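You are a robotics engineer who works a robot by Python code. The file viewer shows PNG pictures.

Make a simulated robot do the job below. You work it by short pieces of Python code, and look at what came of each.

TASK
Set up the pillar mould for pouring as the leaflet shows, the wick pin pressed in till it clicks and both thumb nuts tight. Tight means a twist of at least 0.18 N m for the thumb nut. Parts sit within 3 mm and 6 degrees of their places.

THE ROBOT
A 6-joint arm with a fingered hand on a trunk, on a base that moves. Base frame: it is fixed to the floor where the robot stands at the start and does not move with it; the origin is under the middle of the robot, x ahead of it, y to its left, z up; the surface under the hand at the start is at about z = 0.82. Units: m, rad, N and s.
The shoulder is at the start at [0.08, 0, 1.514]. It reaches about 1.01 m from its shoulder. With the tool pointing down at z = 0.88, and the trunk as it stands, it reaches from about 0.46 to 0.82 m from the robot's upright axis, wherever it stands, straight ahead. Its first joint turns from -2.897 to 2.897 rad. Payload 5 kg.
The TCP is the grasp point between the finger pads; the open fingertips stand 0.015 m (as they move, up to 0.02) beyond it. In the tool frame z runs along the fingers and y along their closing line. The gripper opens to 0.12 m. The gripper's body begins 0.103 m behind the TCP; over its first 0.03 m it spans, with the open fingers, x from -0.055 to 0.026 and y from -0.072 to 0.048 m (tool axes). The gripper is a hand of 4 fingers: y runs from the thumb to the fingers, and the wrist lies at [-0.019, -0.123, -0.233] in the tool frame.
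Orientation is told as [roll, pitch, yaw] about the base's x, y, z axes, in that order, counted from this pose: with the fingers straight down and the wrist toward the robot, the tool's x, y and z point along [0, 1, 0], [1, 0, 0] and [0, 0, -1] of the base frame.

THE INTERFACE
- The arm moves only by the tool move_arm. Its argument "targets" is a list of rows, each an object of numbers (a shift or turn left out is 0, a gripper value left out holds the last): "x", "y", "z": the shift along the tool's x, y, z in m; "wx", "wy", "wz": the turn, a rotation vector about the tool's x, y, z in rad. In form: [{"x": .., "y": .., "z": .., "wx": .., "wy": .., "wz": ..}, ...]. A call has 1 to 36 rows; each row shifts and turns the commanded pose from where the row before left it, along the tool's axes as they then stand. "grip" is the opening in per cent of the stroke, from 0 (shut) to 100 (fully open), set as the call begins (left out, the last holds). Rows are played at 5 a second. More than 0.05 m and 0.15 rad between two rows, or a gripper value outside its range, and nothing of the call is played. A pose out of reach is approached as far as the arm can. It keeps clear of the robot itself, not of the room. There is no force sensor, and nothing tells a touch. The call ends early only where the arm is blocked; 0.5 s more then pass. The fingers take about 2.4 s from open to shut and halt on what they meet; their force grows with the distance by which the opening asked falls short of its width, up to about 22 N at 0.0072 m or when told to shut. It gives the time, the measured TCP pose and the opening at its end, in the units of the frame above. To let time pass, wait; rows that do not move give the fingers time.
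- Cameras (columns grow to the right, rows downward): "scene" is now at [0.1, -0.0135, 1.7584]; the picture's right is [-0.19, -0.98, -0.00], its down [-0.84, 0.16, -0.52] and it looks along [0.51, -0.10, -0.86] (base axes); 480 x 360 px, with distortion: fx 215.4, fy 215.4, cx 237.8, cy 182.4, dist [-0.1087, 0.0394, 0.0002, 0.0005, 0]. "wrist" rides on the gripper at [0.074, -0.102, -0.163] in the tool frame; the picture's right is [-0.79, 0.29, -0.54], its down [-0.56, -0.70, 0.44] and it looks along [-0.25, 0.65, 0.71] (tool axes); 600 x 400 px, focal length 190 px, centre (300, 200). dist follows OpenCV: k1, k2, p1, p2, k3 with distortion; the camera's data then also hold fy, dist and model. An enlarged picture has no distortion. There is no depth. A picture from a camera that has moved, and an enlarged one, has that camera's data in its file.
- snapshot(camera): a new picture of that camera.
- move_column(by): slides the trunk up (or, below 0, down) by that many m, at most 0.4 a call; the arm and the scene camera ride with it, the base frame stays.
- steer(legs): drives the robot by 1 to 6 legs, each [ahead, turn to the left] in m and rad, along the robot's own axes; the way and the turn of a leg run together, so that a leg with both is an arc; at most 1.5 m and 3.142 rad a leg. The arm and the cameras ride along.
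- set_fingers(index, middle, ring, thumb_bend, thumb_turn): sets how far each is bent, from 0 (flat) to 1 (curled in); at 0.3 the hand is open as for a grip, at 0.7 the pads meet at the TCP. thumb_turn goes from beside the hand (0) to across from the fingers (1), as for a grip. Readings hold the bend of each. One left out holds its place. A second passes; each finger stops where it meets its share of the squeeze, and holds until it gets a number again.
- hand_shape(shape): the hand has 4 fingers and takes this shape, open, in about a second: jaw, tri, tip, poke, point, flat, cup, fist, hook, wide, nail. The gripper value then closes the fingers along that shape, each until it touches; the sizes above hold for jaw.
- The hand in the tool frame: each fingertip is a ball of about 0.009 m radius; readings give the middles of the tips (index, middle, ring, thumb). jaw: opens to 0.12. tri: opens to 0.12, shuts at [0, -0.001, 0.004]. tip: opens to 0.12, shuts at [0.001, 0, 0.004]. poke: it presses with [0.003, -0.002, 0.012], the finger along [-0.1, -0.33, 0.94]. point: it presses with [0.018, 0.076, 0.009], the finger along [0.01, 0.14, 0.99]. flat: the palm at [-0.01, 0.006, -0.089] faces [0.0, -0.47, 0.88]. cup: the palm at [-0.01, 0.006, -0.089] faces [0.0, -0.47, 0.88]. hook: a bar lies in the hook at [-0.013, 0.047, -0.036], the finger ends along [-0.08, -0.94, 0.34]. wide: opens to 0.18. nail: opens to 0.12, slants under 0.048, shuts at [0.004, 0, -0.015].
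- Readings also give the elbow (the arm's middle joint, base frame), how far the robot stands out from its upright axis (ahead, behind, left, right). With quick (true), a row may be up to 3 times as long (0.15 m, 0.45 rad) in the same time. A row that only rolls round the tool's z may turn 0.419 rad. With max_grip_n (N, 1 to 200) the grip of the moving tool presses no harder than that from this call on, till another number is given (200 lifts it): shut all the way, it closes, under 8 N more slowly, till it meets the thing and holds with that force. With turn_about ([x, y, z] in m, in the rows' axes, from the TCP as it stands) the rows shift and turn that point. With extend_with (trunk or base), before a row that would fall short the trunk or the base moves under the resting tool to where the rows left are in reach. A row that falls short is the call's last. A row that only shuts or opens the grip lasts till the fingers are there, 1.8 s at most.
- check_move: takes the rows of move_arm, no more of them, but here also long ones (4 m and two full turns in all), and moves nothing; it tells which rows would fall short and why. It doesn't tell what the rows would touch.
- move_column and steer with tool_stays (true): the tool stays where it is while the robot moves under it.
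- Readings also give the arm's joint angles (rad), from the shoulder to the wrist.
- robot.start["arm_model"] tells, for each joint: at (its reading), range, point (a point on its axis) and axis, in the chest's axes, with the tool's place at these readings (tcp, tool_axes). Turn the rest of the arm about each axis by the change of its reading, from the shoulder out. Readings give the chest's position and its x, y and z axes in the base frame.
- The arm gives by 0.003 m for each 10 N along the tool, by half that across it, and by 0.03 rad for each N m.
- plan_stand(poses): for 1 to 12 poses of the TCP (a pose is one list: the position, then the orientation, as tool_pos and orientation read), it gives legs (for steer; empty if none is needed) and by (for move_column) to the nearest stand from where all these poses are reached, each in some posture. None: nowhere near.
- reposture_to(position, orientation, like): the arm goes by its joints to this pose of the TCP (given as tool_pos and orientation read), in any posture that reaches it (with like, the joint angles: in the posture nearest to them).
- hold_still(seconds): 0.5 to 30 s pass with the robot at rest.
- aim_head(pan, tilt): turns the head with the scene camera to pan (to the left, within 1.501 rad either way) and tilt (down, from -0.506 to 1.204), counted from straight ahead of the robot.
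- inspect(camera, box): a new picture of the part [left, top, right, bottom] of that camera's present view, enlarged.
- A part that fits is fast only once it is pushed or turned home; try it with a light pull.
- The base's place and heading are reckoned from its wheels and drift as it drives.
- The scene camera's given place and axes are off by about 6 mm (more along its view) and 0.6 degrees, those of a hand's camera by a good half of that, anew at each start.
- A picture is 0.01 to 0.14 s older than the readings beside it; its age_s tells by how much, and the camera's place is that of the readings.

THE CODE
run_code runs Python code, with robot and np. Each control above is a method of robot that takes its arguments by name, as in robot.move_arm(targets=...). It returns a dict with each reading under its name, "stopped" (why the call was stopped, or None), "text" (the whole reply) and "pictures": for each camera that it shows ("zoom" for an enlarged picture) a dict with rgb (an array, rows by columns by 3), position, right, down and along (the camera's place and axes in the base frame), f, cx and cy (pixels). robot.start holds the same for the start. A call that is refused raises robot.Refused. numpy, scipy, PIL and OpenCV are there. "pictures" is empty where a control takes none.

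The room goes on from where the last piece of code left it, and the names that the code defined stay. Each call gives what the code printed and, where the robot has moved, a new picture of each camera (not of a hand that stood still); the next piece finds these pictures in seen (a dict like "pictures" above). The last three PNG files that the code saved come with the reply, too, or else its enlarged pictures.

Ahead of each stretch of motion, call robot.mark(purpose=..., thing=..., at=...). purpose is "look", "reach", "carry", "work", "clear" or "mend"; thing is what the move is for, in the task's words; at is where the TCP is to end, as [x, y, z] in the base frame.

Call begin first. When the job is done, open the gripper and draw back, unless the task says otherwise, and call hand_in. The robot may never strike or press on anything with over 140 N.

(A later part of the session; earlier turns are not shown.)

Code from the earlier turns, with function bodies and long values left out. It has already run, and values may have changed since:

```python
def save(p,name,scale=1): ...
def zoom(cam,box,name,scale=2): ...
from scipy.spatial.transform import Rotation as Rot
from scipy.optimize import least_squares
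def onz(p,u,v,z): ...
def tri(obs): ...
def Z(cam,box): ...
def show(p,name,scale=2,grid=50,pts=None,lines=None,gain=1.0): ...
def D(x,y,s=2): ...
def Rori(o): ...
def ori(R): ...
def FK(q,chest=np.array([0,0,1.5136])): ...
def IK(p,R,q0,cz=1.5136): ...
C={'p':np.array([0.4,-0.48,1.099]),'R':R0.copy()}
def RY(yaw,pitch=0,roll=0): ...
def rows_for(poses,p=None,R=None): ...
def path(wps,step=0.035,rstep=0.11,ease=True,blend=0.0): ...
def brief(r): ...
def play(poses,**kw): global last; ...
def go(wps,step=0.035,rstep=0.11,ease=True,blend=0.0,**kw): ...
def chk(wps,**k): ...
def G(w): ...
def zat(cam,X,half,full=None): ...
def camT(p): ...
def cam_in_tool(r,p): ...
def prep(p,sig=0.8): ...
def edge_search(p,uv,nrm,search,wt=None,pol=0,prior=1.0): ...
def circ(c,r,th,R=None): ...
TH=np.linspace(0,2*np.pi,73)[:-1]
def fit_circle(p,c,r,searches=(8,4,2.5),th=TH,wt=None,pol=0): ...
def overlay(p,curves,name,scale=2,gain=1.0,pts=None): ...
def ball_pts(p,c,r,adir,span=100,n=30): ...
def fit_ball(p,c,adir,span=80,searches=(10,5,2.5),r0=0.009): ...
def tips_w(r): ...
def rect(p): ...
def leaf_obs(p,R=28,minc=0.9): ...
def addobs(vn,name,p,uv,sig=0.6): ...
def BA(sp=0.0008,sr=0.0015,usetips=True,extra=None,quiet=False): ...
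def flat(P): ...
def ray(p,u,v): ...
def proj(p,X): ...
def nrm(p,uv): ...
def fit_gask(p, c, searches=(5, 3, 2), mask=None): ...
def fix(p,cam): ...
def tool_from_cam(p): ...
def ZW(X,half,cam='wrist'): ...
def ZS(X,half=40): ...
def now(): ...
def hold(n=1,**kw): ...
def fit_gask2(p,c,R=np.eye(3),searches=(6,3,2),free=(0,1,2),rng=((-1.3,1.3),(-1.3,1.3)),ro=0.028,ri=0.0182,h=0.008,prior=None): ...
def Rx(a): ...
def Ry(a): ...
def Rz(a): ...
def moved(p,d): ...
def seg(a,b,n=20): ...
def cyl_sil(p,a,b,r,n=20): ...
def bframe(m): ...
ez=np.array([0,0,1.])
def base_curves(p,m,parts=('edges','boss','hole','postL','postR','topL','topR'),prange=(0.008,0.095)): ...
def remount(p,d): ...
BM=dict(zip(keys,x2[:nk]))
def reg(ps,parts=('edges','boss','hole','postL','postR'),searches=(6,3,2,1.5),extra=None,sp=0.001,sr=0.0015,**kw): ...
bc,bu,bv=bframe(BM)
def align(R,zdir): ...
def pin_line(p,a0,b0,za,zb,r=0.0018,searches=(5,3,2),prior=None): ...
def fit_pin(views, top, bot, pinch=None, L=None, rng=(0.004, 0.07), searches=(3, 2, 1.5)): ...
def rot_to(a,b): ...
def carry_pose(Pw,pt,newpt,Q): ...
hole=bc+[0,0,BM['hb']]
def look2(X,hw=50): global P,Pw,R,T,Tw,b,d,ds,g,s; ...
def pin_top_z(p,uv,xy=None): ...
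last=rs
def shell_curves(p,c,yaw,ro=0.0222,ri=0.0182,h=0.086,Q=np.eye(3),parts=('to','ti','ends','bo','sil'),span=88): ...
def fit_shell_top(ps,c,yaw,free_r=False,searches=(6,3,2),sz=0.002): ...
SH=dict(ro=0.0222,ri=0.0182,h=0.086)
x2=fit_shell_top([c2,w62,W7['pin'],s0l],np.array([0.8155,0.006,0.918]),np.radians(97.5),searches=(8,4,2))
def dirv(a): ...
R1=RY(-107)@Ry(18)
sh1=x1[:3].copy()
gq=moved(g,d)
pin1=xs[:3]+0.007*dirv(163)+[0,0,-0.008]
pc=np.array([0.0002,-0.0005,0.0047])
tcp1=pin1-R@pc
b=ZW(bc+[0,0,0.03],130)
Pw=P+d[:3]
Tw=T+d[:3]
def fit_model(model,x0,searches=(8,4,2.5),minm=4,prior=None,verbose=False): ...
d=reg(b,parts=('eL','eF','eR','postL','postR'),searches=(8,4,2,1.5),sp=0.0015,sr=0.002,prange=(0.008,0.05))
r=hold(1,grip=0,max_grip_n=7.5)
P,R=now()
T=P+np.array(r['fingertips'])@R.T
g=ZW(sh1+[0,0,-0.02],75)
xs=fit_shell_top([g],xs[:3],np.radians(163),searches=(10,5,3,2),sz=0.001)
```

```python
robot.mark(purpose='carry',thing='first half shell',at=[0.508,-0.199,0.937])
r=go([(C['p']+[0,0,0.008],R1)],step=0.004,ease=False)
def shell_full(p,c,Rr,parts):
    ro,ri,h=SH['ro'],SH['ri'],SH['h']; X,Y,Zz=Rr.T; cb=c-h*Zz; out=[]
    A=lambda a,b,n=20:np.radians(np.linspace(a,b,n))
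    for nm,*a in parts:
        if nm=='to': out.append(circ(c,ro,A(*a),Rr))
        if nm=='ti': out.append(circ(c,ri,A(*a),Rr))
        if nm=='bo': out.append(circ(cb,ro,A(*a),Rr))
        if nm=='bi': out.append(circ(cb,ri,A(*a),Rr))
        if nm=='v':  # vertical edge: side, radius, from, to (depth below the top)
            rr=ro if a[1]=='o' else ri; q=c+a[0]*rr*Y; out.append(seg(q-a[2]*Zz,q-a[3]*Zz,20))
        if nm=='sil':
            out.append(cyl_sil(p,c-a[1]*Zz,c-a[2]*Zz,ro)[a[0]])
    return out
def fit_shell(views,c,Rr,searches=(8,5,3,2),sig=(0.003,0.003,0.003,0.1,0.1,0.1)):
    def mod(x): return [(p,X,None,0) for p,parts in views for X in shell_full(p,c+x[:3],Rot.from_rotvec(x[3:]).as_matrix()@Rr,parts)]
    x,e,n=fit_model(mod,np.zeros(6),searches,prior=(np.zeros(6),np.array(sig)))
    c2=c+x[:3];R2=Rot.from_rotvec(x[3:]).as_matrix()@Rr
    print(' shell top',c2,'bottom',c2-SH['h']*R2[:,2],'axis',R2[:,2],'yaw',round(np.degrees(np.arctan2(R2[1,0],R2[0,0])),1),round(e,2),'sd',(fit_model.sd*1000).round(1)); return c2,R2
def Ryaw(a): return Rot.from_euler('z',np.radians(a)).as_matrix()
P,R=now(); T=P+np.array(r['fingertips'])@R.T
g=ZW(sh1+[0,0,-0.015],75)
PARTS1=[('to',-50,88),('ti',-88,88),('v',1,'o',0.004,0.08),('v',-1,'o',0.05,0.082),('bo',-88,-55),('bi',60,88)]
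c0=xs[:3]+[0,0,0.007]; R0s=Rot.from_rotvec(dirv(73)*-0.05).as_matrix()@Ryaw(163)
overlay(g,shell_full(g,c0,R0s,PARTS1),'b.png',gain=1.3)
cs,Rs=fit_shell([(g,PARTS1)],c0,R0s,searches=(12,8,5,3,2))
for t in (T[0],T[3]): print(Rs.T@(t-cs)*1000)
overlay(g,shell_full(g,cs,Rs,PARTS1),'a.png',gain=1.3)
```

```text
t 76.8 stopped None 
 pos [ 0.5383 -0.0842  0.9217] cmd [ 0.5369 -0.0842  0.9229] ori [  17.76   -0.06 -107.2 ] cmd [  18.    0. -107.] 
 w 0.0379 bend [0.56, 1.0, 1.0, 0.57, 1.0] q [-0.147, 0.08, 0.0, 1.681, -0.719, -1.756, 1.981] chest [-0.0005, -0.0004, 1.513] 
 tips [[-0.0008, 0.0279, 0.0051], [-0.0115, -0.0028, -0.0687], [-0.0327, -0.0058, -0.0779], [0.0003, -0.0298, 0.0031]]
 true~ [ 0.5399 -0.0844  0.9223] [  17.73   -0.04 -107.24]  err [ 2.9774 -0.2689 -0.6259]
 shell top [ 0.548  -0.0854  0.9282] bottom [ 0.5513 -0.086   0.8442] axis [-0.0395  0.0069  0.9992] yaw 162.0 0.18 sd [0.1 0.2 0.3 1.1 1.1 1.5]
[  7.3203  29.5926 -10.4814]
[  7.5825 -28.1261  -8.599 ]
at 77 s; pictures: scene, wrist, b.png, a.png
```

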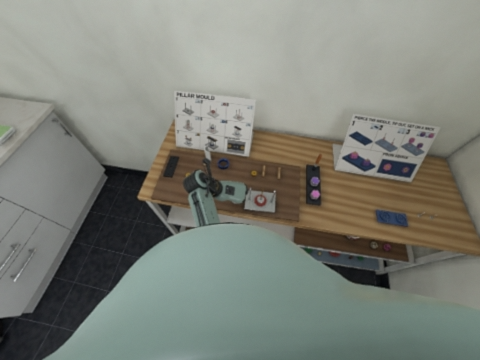

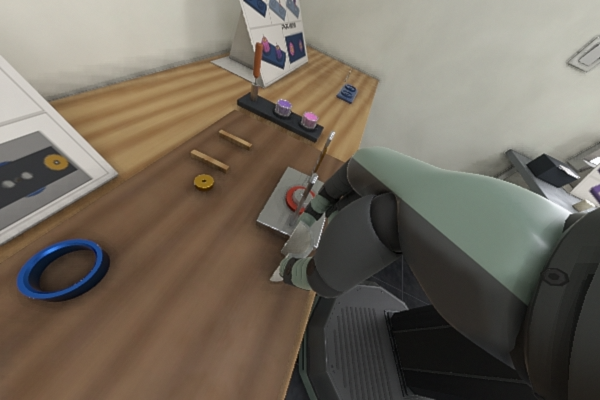

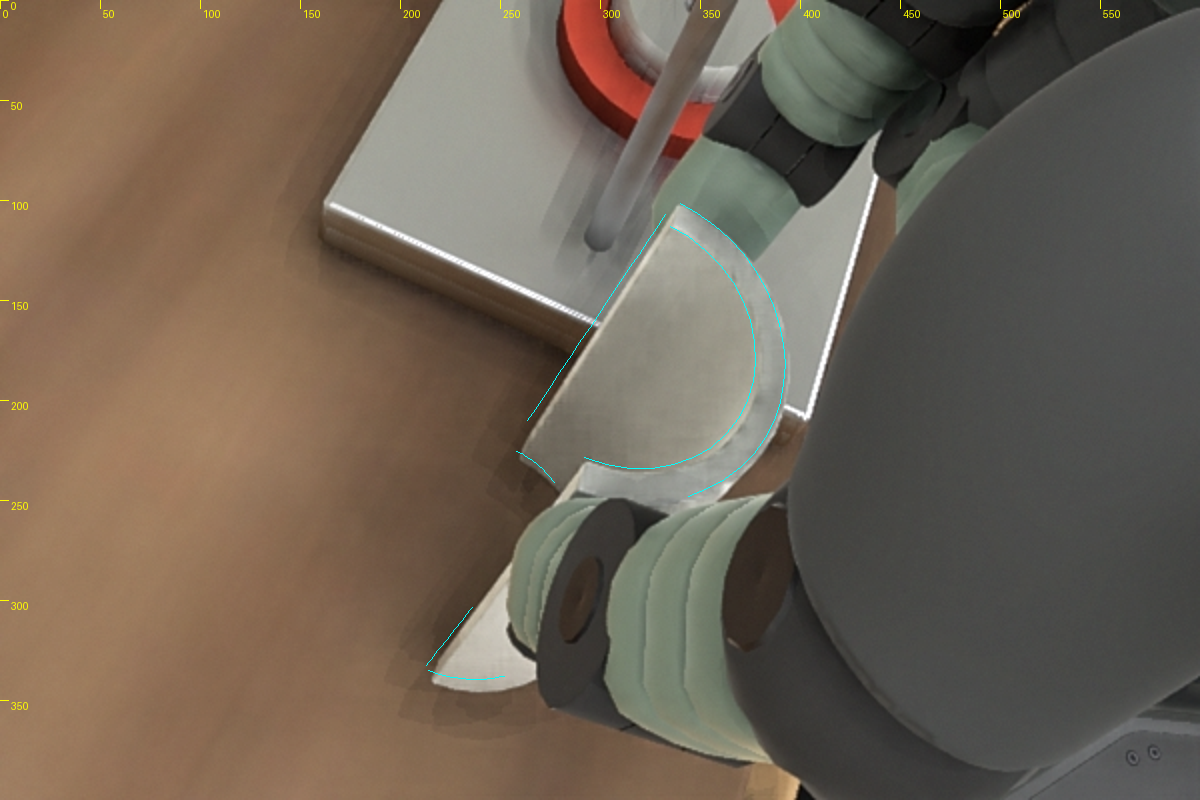

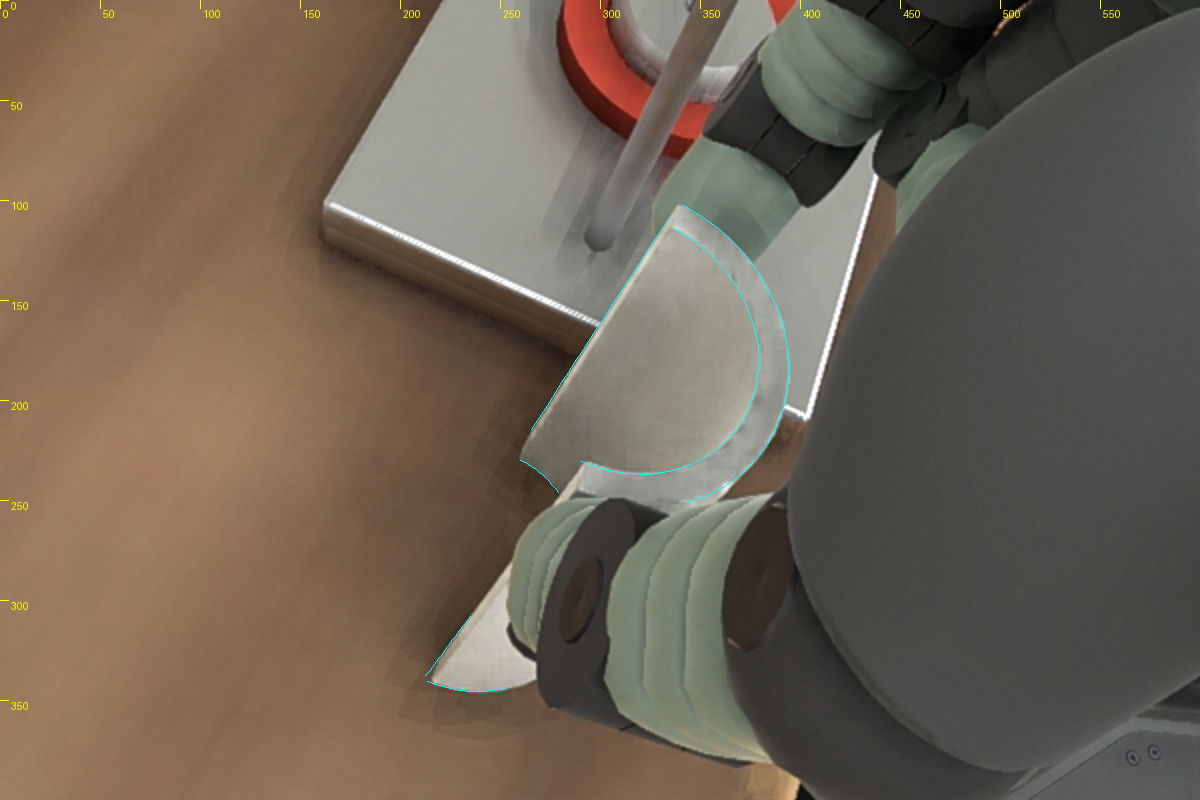

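```python
o,dd=ray(g,*proj(g,cs)); cs_=cs+dd*0.0012      # split the depth ambiguity with the pinch's symmetry
held=(R.T@(cs_-P),R.T@Rs)
bias=np.array([-0.0007,0,-0.0008])
def shell_pose(B,yaw,bias=bias):
    Rn=Ryaw(yaw)@held[1].T; return np.array(B)+[0,0,SH['h']]-Rn@held[0]-bias,Rn
zc=0.872
w1=(C['p']+[0,0,0.03],R1)
w2=shell_pose(np.r_[(sh1-0.06*bv)[:2],zc],166)
w3=shell_pose(np.r_[(bc-0.062*bv)[:2],zc],197.3)
w4=shell_pose(np.r_[(bc+0.003*dirv(197))[:2],0.8695],197.3)
chk([w1,w2,w3,w4])
r=go([w1,w2,w3,w4],step=0.016,rstep=0.09,blend=0.012)
def look3(X,hw=75,parts=('eL','eF','eR','postL','postR'),**kw):
    global P,R,T,g,d,Pw,Tw,b,Rw
    P,R=now(); T=P+np.array(last['fingertips'])@R.T
    g=ZW(X,hw); b=ZW(bc+[0,0,0.04],140)
    d=reg(b,parts=parts,searches=(8,4,2,1.5),sp=0.0015,sr=0.0015,**kw); g=moved(g,d); b=moved(b,d)
    Q=Rot.from_rotvec(d[3:]).as_matrix(); Rw=Q@R; c=b['position']; Pw=c+Q@(P+d[:3]-c); Tw=Pw+np.array(last['fingertips'])@Rw.T
    print(' Pw-cmd',((Pw-C['p'])*1000).round(2))
look3(bc+[0,0,0.06],parts=('eL','eF','eR','postL','topL','topR'))
cs,Rs=Pw+Rw@held[0],Rw@held[1]
overlay(b,base_curves(b,BM),'b.png',gain=1.3)
overlay(g,shell_full(g,cs,Rs,PARTS1)+base_curves(g,BM,('boss','hole')),'a.png',gain=1.3)
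s=ZS(bc+[0,0,0.05],40); show(s,'c.png')
```

```text
every row is in reach
fingertips at the last pose, as now bent (base frame): [[0.515, -0.227, 0.945], [0.477, -0.206, 1.013], [0.453, -0.211, 1.016], [0.497, -0.173, 0.947]]
t 81.1 stopped None 
 pos [ 0.5046 -0.2008  0.9484] cmd [ 0.5049 -0.2013  0.9498] ori [ 15.18  -0.23 -72.14] cmd [ 15.45  -0.34 -71.92] 
 w 0.0375 bend [0.57, 1.0, 1.0, 0.58, 1.0] q [0.332, -0.113, 0.0, 1.981, -0.382, -1.285, 1.016] chest [-0.0005, -0.0005, 1.513] 
 tips [[-0.0008, 0.0279, 0.0051], [-0.0118, -0.002, -0.0705], [-0.0343, -0.0054, -0.0784], [0.0003, -0.0298, 0.0031]]
 true~ [ 0.5064 -0.2022  0.9485] [ 15.32  -0.24 -72.09]  err [ 1.5076 -0.8867 -1.3464]
 reg [-1.81  0.87  0.88  2.67  1.79 -0.49] 0.21 134
 Pw-cmd [-0.66  0.45 -0.75]
at 81 s; pictures: scene, wrist, b.png, a.png, c.png
```

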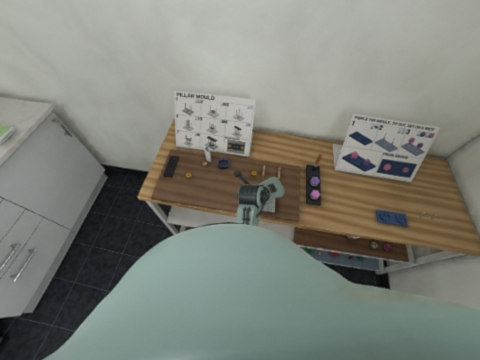

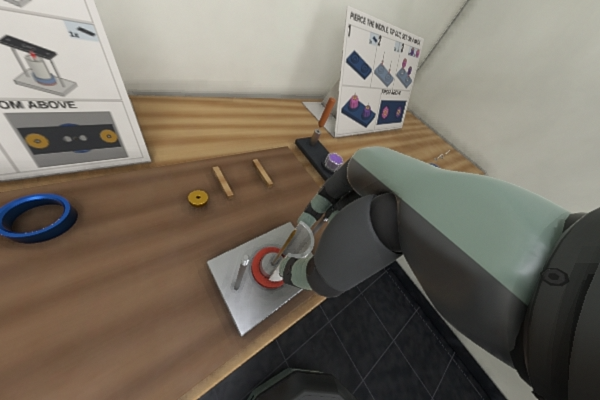

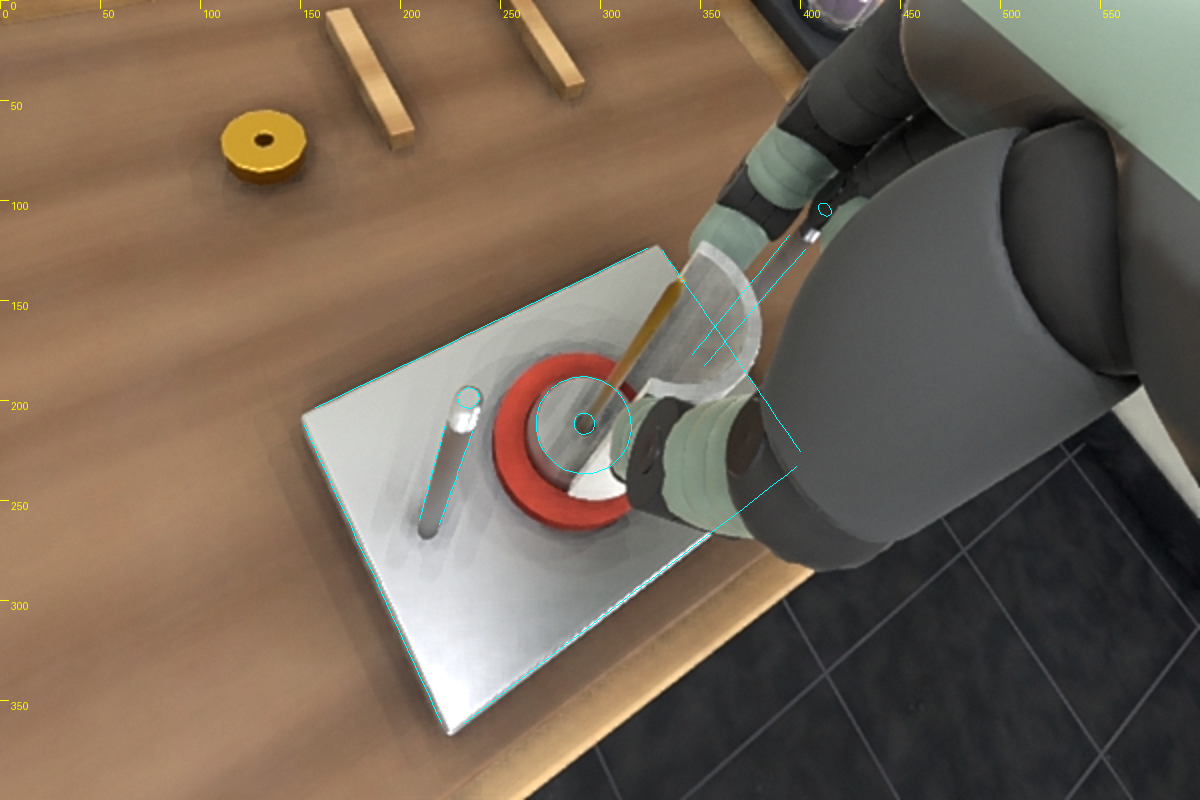

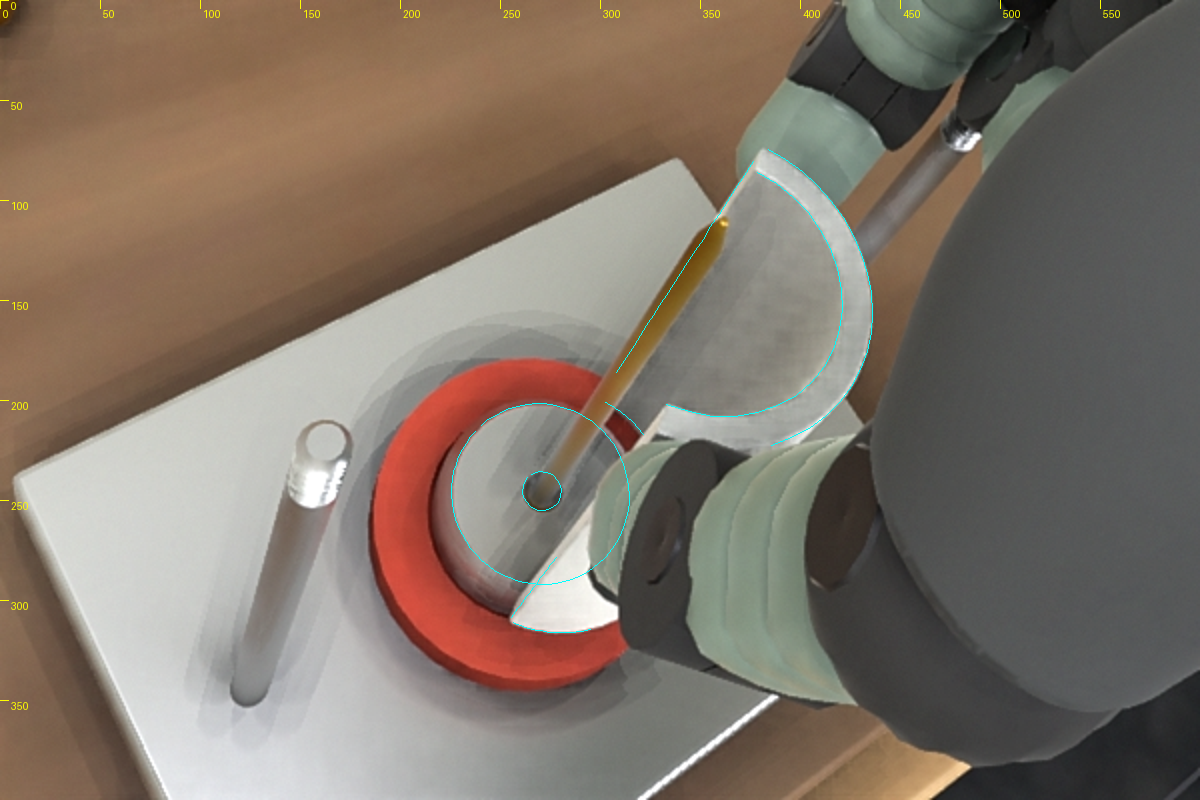

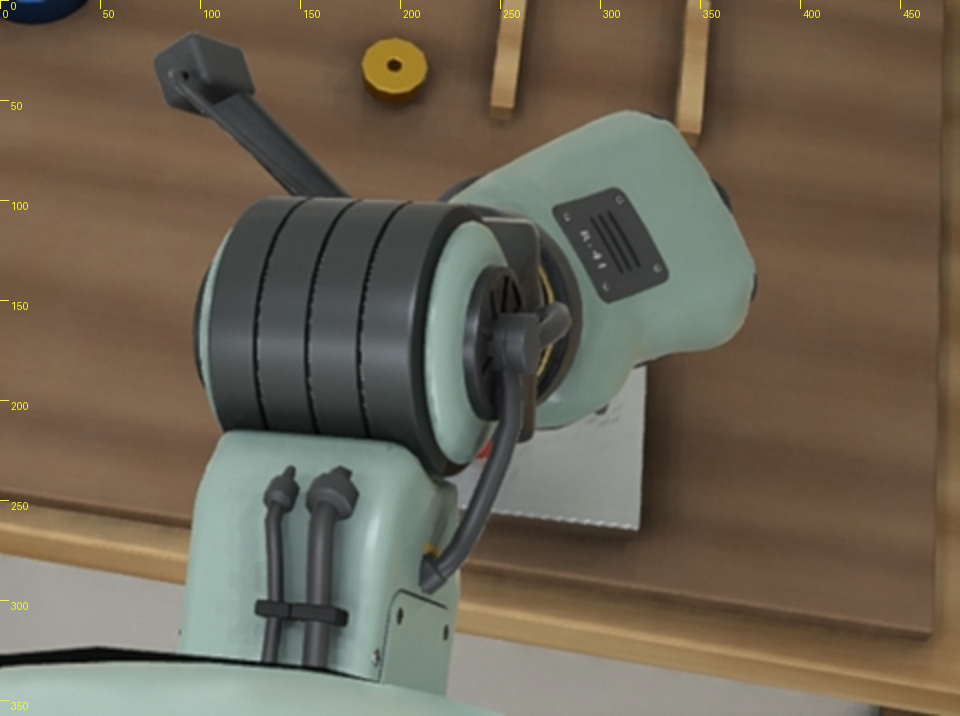

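```python
PARTS1b=[('to',-50,88),('ti',-88,88),('v',-1,'o',0.05,0.082),('bo',-88,-55),('bi',55,75)]
cs2,Rs2=fit_shell([(g,PARTS1b)],cs,Rs,searches=(4,3,2),sig=(0.001,0.001,0.0007,0.02,0.02,0.02))
print('pred bottom',(cs-SH['h']*Rs[:,2]-bc)@np.array([dirv(197.3),dirv(107.3),ez]).T*1000,'fit',(cs2-SH['h']*Rs2[:,2]-bc)@np.array([dirv(197.3),dirv(107.3),ez]).T*1000)
Pf=Pw-0.003*dirv(197)+[0,0,-0.0135]
for nm,X in (('postR',bc-BM['s']*bu+BM['hp']*ez),('postL',bc+BM['s']*bu+BM['hp']*ez),('pin',hole+0.1007*ez)): print(nm,Rw.T@(X-Pf))
for xx in (0.004,0.0,-0.004):
    o,dd=ray(g,*D(992,72)); o=Rw.T@(o-Pw); dd=Rw.T@dd; print('midPIP cap',o+dd*(xx-o[0])/dd[0])
```

```text
shell top [ 0.5118 -0.1977  0.9532] bottom [ 0.512  -0.1969  0.8692] axis [-0.0019 -0.0097  0.9999] yaw -164.1 0.17 sd [0.1 0.2 0.4 1.2 1.2 4.5]
pred bottom [ 3.0904  0.7872 21.218 ] fit [ 2.4317  0.8934 20.9351]
postR [-0.0145  0.0415 -0.0305]
postL [ 0.0435 -0.0426 -0.0148]
pin [ 0.0156 -0.0005 -0.0267]
midPIP cap [ 0.004   0.0149 -0.0464]
midPIP cap [ 0.      0.0214 -0.04  ]
midPIP cap [-0.004   0.0279 -0.0336]
at 81 s; pictures: none, as the robot has not moved
```

```python
p0=C['p']-0.0022*dirv(197.3)-0.0008*dirv(107.3); Rn=C['R']
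r=play([(p0+[0,0,-dz],Rn) for dz in (0.001,0.004,0.007,0.010,0.012,0.0132)])
look3(bc+[0,0,0.055],parts=('eL','eF','eR','postL','topL'))
cs,Rs=Pw+Rw@held[0],Rw@held[1]
cs2,Rs2=fit_shell([(g,PARTS1b)],cs,Rs,searches=(5,3,2),sig=(0.001,0.001,0.0007,0.02,0.02,0.02))
F=np.array([dirv(197.3),dirv(107.3),ez]).T*1000
print('pred bottom',(cs-SH['h']*Rs[:,2]-bc)@F,'fit',(cs2-SH['h']*Rs2[:,2]-bc)@F,'top',(cs2-bc)@F)
overlay(g,shell_full(g,cs2,Rs2,PARTS1b)+base_curves(g,BM,('boss','hole')),'a.png',gain=1.3)
g2=moved(ZW(bc+[0,0,0.01],40),d); show(g2,'b.png',gain=1.3)
```

```text
t 82.5 stopped None 
 pos [ 0.5076 -0.2014  0.9373] cmd [ 0.5073 -0.2014  0.9366] ori [ 15.3   -0.29 -72.14] cmd [ 15.45  -0.34 -71.92] 
 w 0.0378 bend [0.57, 1.0, 1.0, 0.57, 1.0] q [0.33, -0.113, 0.0, 1.944, -0.387, -1.25, 1.031] chest [-0.0007, -0.0003, 1.513] 
 tips [[-0.0008, 0.0279, 0.0051], [-0.0118, -0.002, -0.0705], [-0.0343, -0.0054, -0.0784], [-0.0014, -0.0288, 0.0034]]
 true~ [ 0.5101 -0.2027  0.9369] [ 15.44  -0.36 -72.26]  err [ 2.8041 -1.2429  0.3176]
 reg [-3.52  1.05  1.55  3.24  0.94 -0.12] 0.22 122
 Pw-cmd [-0.89  0.37  1.52]
 shell top [ 0.5137 -0.1977  0.9428] bottom [ 0.5133 -0.198   0.8588] axis [0.0049 0.0038 0.9999] yaw -164.1 0.22 sd [0.1 0.2 0.4 1.2 1.2 4.6]
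pred bottom [ 0.8873 -0.1865 10.3126] fit [ 1.4765 -0.5412 10.4521] top [ 0.9897 -0.3575 94.4472]
at 83 s; pictures: scene, wrist, a.png, b.png
```

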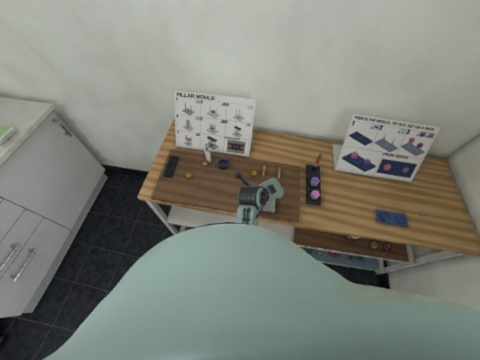

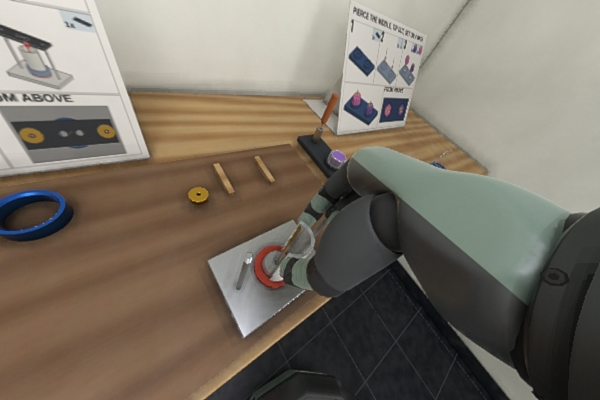

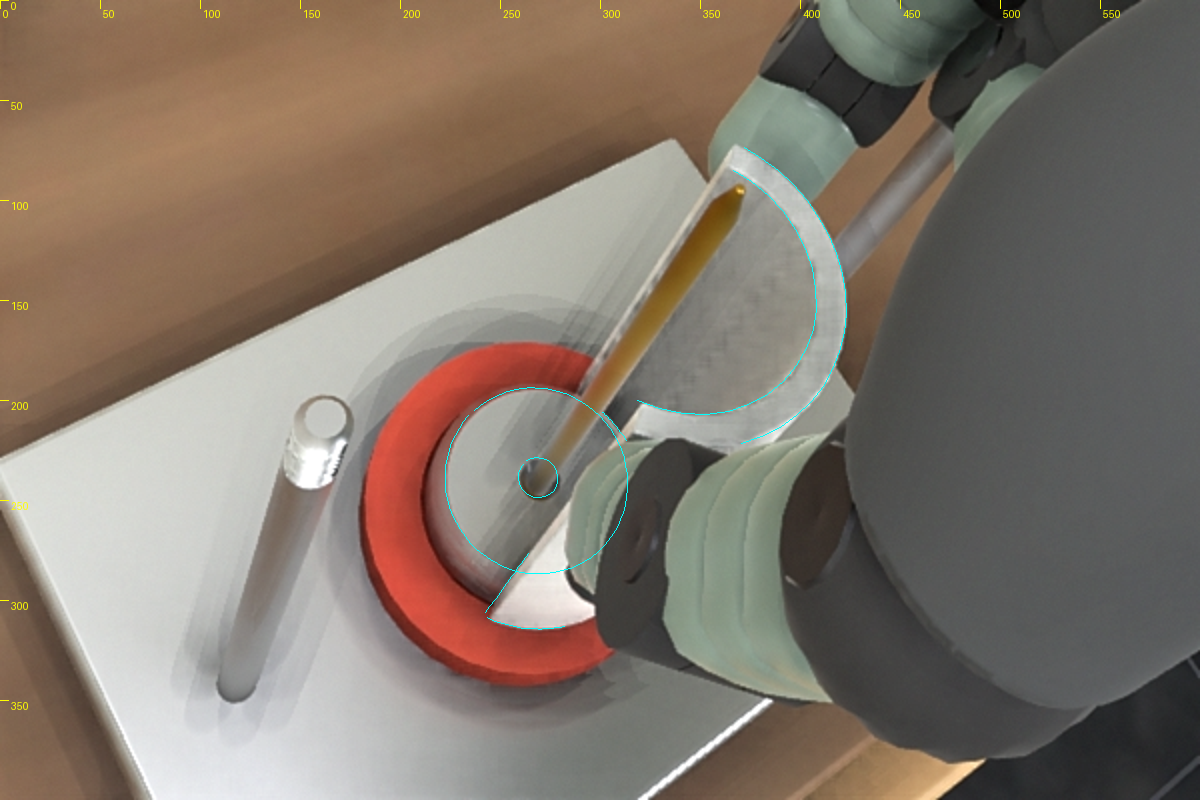

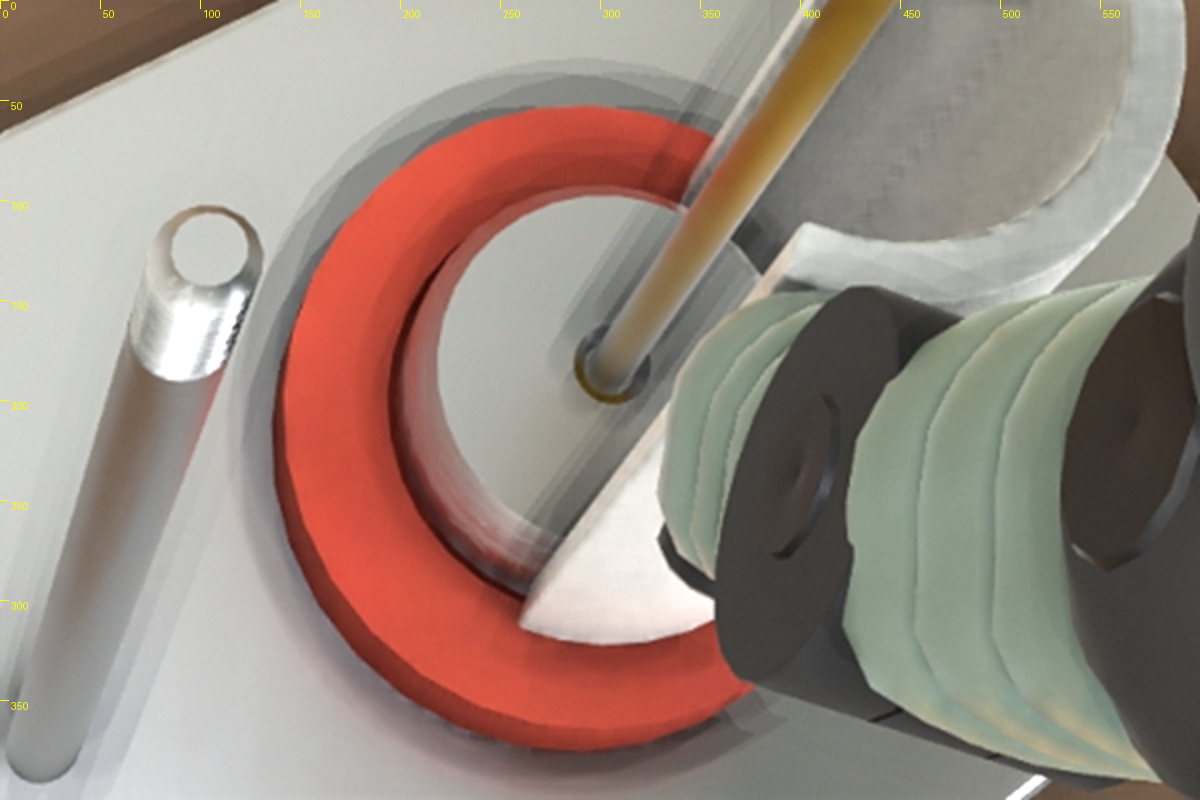

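```python
for h in (0.007,0.008,0.009,0.010,0.011):
    a=(onz(g2,*D(520,627),bc[2]+h)-bc)@F; e=(onz(g2,*D(620,645),bc[2]+h)-bc)@F;f_=(onz(g2,*D(684,203),bc[2]+h)-bc)@F
    print(h,a.round(1),np.hypot(*a[:2]).round(1),np.hypot(*e[:2]).round(1),f_.round(1))
c,rr_,e=fit_circle(g2,bc+[0,0,0.008],0.028,th=np.radians(np.linspace(-40,150,50)),searches=(5,3,2)); print((c-bc)@F,rr_,e)
print(fit_circle(g2,hole,BM['rb'],th=np.radians(np.linspace(-40,90,50)),searches=(5,3,2))[0]-hole)
overlay(g2,[circ(bc+[0,0,0.008],0.028,TH),circ(bc+[0,0,0.008],0.0222,TH),circ(bc+[0,0,0.008],0.0181,TH),circ(hole,BM['rb'],TH)],'a.png',gain=1.3)
```

```text
0.007 [ 2.6 20.7  7. ] 20.9 21.8 [  1.6 -20.8   7. ]
0.008 [ 2.5 21.   8. ] 21.2 22.0 [  1.5 -20.3   8. ]
0.009 [ 2.4 21.3  9. ] 21.5 22.2 [  1.4 -19.9   9. ]
0.01 [ 2.3 21.6 10. ] 21.7 22.4 [  1.3 -19.4  10. ]
0.011 [ 2.3 21.9 11. ] 22.0 22.6 [  1.2 -18.9  11. ]
[1.0073 0.1194 8.    ] 0.027963474508890074 0.19109380125476527
[-0.0004  0.      0.    ]
at 83 s; pictures: a.png
```

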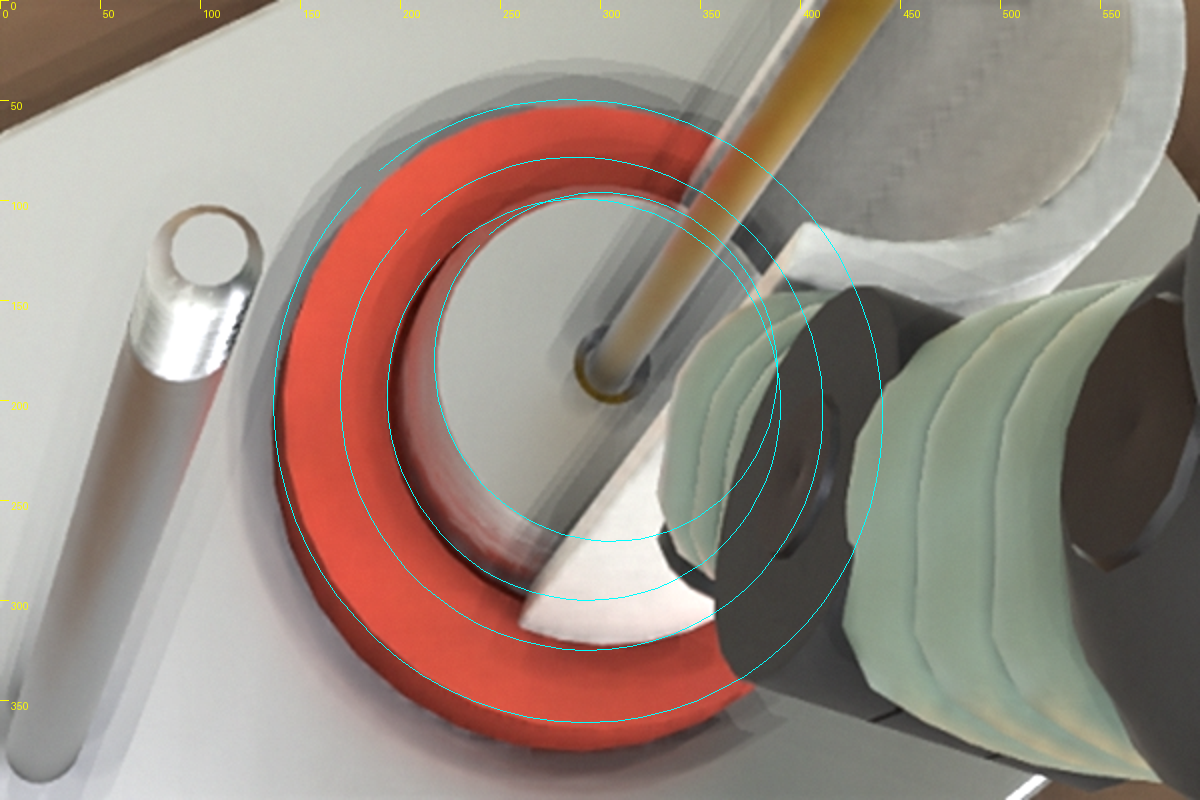

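```python
p0=C['p']-0.0015*dirv(197.3)+0.0011*dirv(107.3)
r=play([(p0+[0,0,0.0005],Rn),(p0+[0,0,-0.0005],Rn)])
look3(bc+[0,0,0.055],parts=('eL','eF','eR','postL','topL'))
cs,Rs=Pw+Rw@held[0],Rw@held[1]
cs2,Rs2=fit_shell([(g,PARTS1b)],cs,Rs,searches=(5,3,2),sig=(0.001,0.001,0.0007,0.02,0.02,0.02))
print('pred bottom',(cs-SH['h']*Rs[:,2]-bc)@F,'fit',(cs2-SH['h']*Rs2[:,2]-bc)@F,'top',(cs2-bc)@F)
g2=moved(ZW(bc+[0,0,0.01],40),d); overlay(g2,[circ(bc+[0,0,0.008],0.0222,TH),circ(hole,BM['rb'],TH)],'a.png',gain=1.3)
```

```text
t 83.2 stopped None 
 pos [ 0.5085 -0.1999  0.9378] cmd [ 0.5084 -0.1999  0.9361] ori [ 15.18  -0.29 -72.14] cmd [ 15.45  -0.34 -71.92] 
 w 0.0387 bend [0.57, 1.0, 1.0, 0.57, 1.0] q [0.328, -0.112, 0.0, 1.943, -0.389, -1.251, 1.033] chest [-0.0007, -0.0004, 1.513] 
 tips [[-0.0008, 0.0279, 0.0051], [-0.0118, -0.002, -0.0705], [-0.0343, -0.0054, -0.0784], [-0.0014, -0.0288, 0.0034]]
 true~ [ 0.5097 -0.1995  0.9376] [ 15.44  -0.4  -72.19]  err [1.2829 0.4598 1.4811]
 reg [-2.09 -1.45  1.01  2.26  1.78 -1.3 ] 0.22 122
 Pw-cmd [-1.25 -0.6   2.25]
 shell top [ 0.5145 -0.1973  0.9429] bottom [ 0.5133 -0.1979  0.8589] axis [0.0146 0.0076 0.9998] yaw -164.2 0.28 sd [0.1 0.3 0.4 1.3 1.3 4.8]
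pred bottom [ 0.0983 -0.0148 10.5331] fit [ 1.5347 -0.4675 10.5873] top [ 0.1752 -0.2259 94.5721]
at 83 s; pictures: scene, wrist, a.png
```

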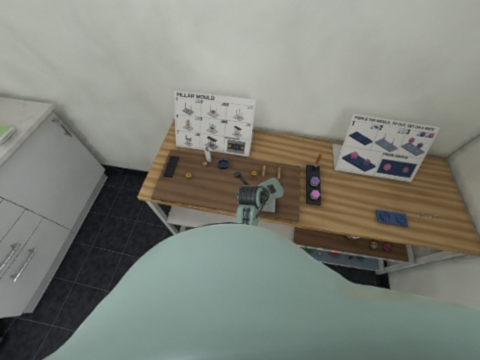

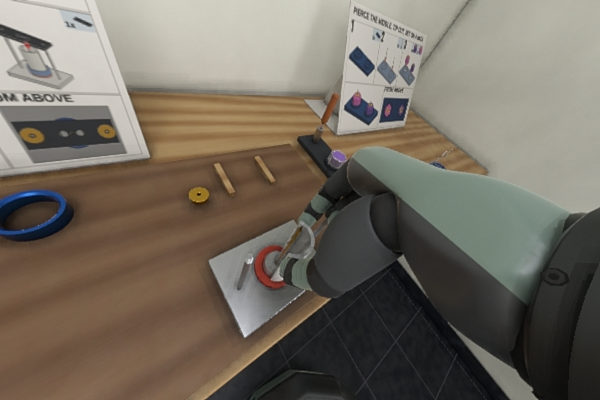

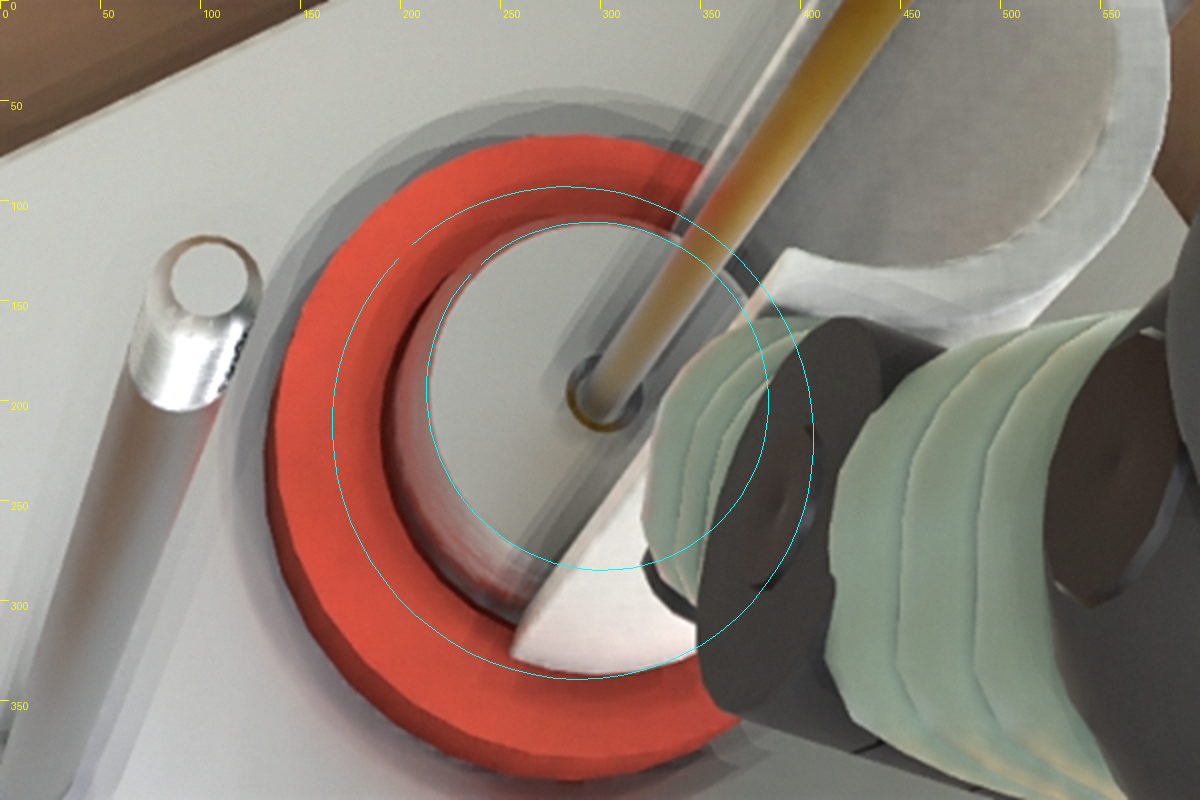

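```python
SH['h']=0.085
p0=C['p'].copy(); inw=-dirv(197.3)*0.0009+dirv(107.3)*0.0003
r=play([(p0+[0,0,0.004],Rn),(p0+inw+[0,0,0.0045],Rn),(p0+inw+[0,0,0.0045],Rn),(p0+inw+[0,0,0.0015],Rn)])
look3(bc+[0,0,0.055],parts=('eL','eF','eR','postL','topL'))
cs,Rs=Pw+Rw@held[0],Rw@held[1]
cs2,Rs2=fit_shell([(g,PARTS1b)],cs,Rs,searches=(5,3,2),sig=(0.001,0.001,0.0007,0.02,0.02,0.02))
print('pred bottom',(cs-SH['h']*Rs[:,2]-bc)@F,'fit',(cs2-SH['h']*Rs2[:,2]-bc)@F,'top',(cs2-bc)@F)
g2=moved(ZW(bc+[0,0,0.01],40),d); overlay(g2,[circ(bc+[0,0,0.008],0.0222,TH),circ(hole,BM['rb'],TH)],'a.png',gain=1.3)
```

```text
t 84.3 stopped None 
 pos [ 0.5094 -0.1995  0.9373] cmd [ 0.5091 -0.1994  0.9376] ori [ 15.18  -0.29 -72.14] cmd [ 15.45  -0.34 -71.92] 
 w 0.0387 bend [0.57, 1.0, 1.0, 0.57, 1.0] q [0.325, -0.11, 0.0, 1.943, -0.391, -1.253, 1.035] chest [-0.0005, -0.0004, 1.513] 
 tips [[-0.0008, 0.0279, 0.0051], [-0.0118, -0.002, -0.0705], [-0.0343, -0.0054, -0.0784], [-0.0014, -0.0288, 0.0034]]
 true~ [ 0.5101 -0.2002  0.9368] [ 15.4   -0.27 -72.29]  err [ 0.9744 -0.7813 -0.8257]
 reg [-1.9   0.07  2.07  2.46  1.03  0.04] 0.25 125
 Pw-cmd [-1.1  -0.28  0.99]
 shell top [ 0.5154 -0.1955  0.9438] bottom [ 0.5138 -0.1969  0.8588] axis [0.0192 0.0158 0.9997] yaw -165.4 0.32 sd [0.1 0.3 0.5 1.5 1.4 5.1]
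pred bottom [-1.04    0.7218  9.774 ] fit [ 0.745   0.3929 10.4763] top [-1.2163  1.1886 95.4471]
at 84 s; pictures: scene, wrist, a.png
```

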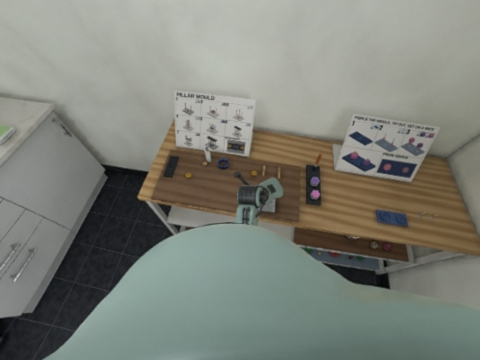

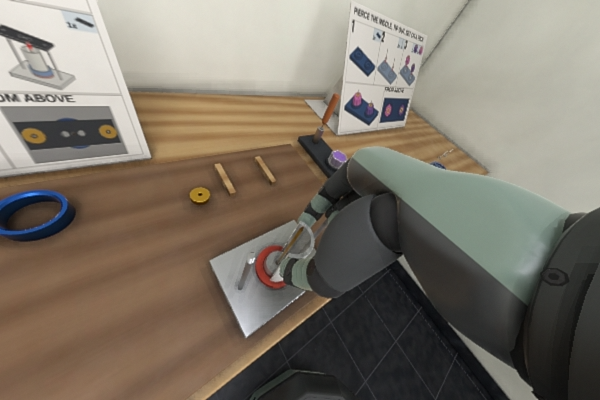

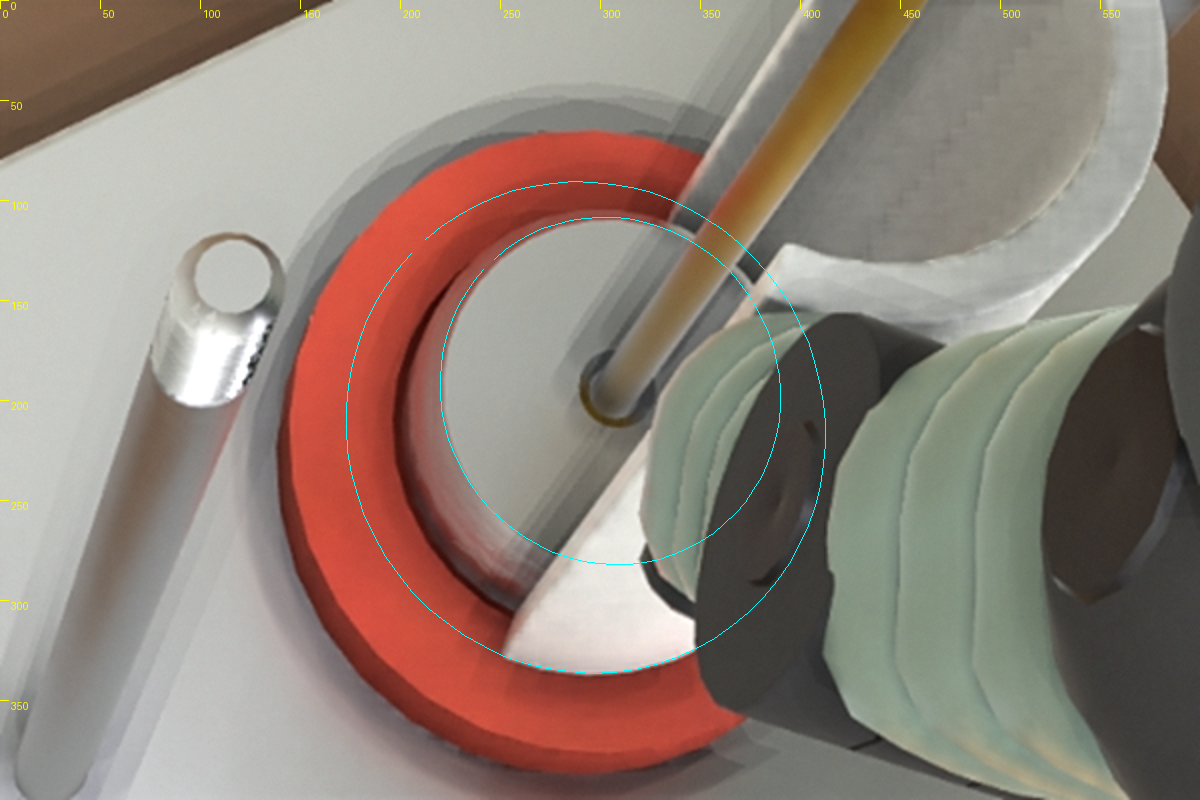

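```python
robot.mark(purpose='clear',thing='first half shell',at=[0.509,-0.199,0.995])
r=hold(1,grip=G(0.052))
look3(bc+[0,0,0.055],parts=('eL','eF','eR','postL','topL'))
cs2,Rs2=fit_shell([(g,[('to',-88,88),('ti',-88,88),('v',-1,'o',0.06,0.082),('bo',-88,-60),('v',1,'o',0.004,0.07)])],bc+[0,0,0.094],Ryaw(195),searches=(8,5,3,2),sig=(0.002,0.002,0.001,0.02,0.02,0.05))
print('fit',(cs2-SH['h']*Rs2[:,2]-bc)@F,'top',(cs2-bc)@F)
overlay(g,shell_full(g,cs2,Rs2,PARTS1b),'b.png',gain=1.3)
sh2=x2[:3].copy(); R2=RY(8.3)
tcp2=sh2+0.007*dirv(98.3)+[0,0,-0.008]-R2@pc
p0=C['p'].copy()
wps=[((p0[0]-0.002,p0[1],0.997),C['R']),((0.62,-0.13,1.0),RY(-45)@Ry(9)),((tcp2[0]-0.01,tcp2[1]-0.005,0.98),R2),((tcp2[0],tcp2[1],0.944),R2)]
robot.mark(purpose='reach',thing='second half shell',at=list(map(float,tcp2)))
r=go(wps,step=0.028,rstep=0.13,blend=0.008,grip=G(0.055))
P,R=now(); T=P+np.array(r['fingertips'])@R.T
g=ZW(sh2+[0,0,-0.02],70)
xs=fit_shell_top([g],sh2,np.radians(98.3),searches=(12,6,3,2),sz=0.0007)
for t in (T[0],T[3]): print((t-xs[:3])@np.array([dirv(98.3),dirv(8.3),ez]).T*1000)
overlay(g,shell_curves(g,xs[:3],xs[3])+[circ(xs[:3]-[0,0,0.085],SH['ro'],TH)],'a.png',pts=T,gain=1.2)
```

```text
t 85.8 stopped None 
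 pos [ 0.5087 -0.1978  0.9375] cmd [ 0.5091 -0.1994  0.9376] ori [ 15.3   -0.46 -72.31] cmd [ 15.45  -0.34 -71.92] 
 w 0.0523 bend [0.52, 0.96, 0.96, 0.52, 1.0] q [0.319, -0.112, 0.0, 1.944, -0.398, -1.255, 1.042] chest [-0.0006, 0.0003, 1.5139] 
 tips [[0.0004, 0.0352, 0.0048], [-0.0113, -0.0045, -0.0611], [-0.0326, -0.0085, -0.0664], [0.0002, -0.0365, 0.0033]]
 true~ [ 0.5104 -0.1993  0.9385] [ 15.39  -0.54 -72.4 ]  err [1.3081 0.1241 0.8421]
 reg [-2.59  0.28  1.01  2.17  1.85 -0.36] 0.21 124
 Pw-cmd [-1.64  0.78  1.62]
 shell top [ 0.5148 -0.1965  0.9422] bottom [ 0.5147 -0.1967  0.8572] axis [0.0012 0.0025 1.    ] yaw -164.0 0.14 sd [0.1 0.2 0.3 1.8 1.2 1.7]
fit [-0.1852  0.2894  8.9176] top [-0.3444  0.46   93.9173]
t 89.9 stopped None 
 pos [0.8134 0.0119 0.9429] cmd [0.8135 0.0116 0.944 ] ori [-0.06  0.    8.25] cmd [0.  0.  8.3] 
 w 0.0553 bend [0.51, 0.93, 0.95, 0.51, 1.0] q [0.04, 0.641, 0.0, 0.941, 0.138, -0.951, -0.23] chest [-0.0, -0.0, 1.5143] 
 tips [[-0.0005, 0.0355, 0.0052], [-0.012, -0.0048, -0.0562], [-0.0325, -0.0092, -0.0646], [-0.0004, -0.037, 0.0028]]
 true~ [0.8133 0.0113 0.9426] [ 0.1  -0.06  8.32]  err [-0.1583 -0.3085 -1.3959]
 shell [0.8167 0.0064 0.918 ] 96.7 [0.0222 0.0181] 0.17
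[ 4.8865 32.8374 19.4211]
[  4.9531 -39.6656  21.7428]
at 90 s; pictures: scene, wrist, b.png, a.png
```

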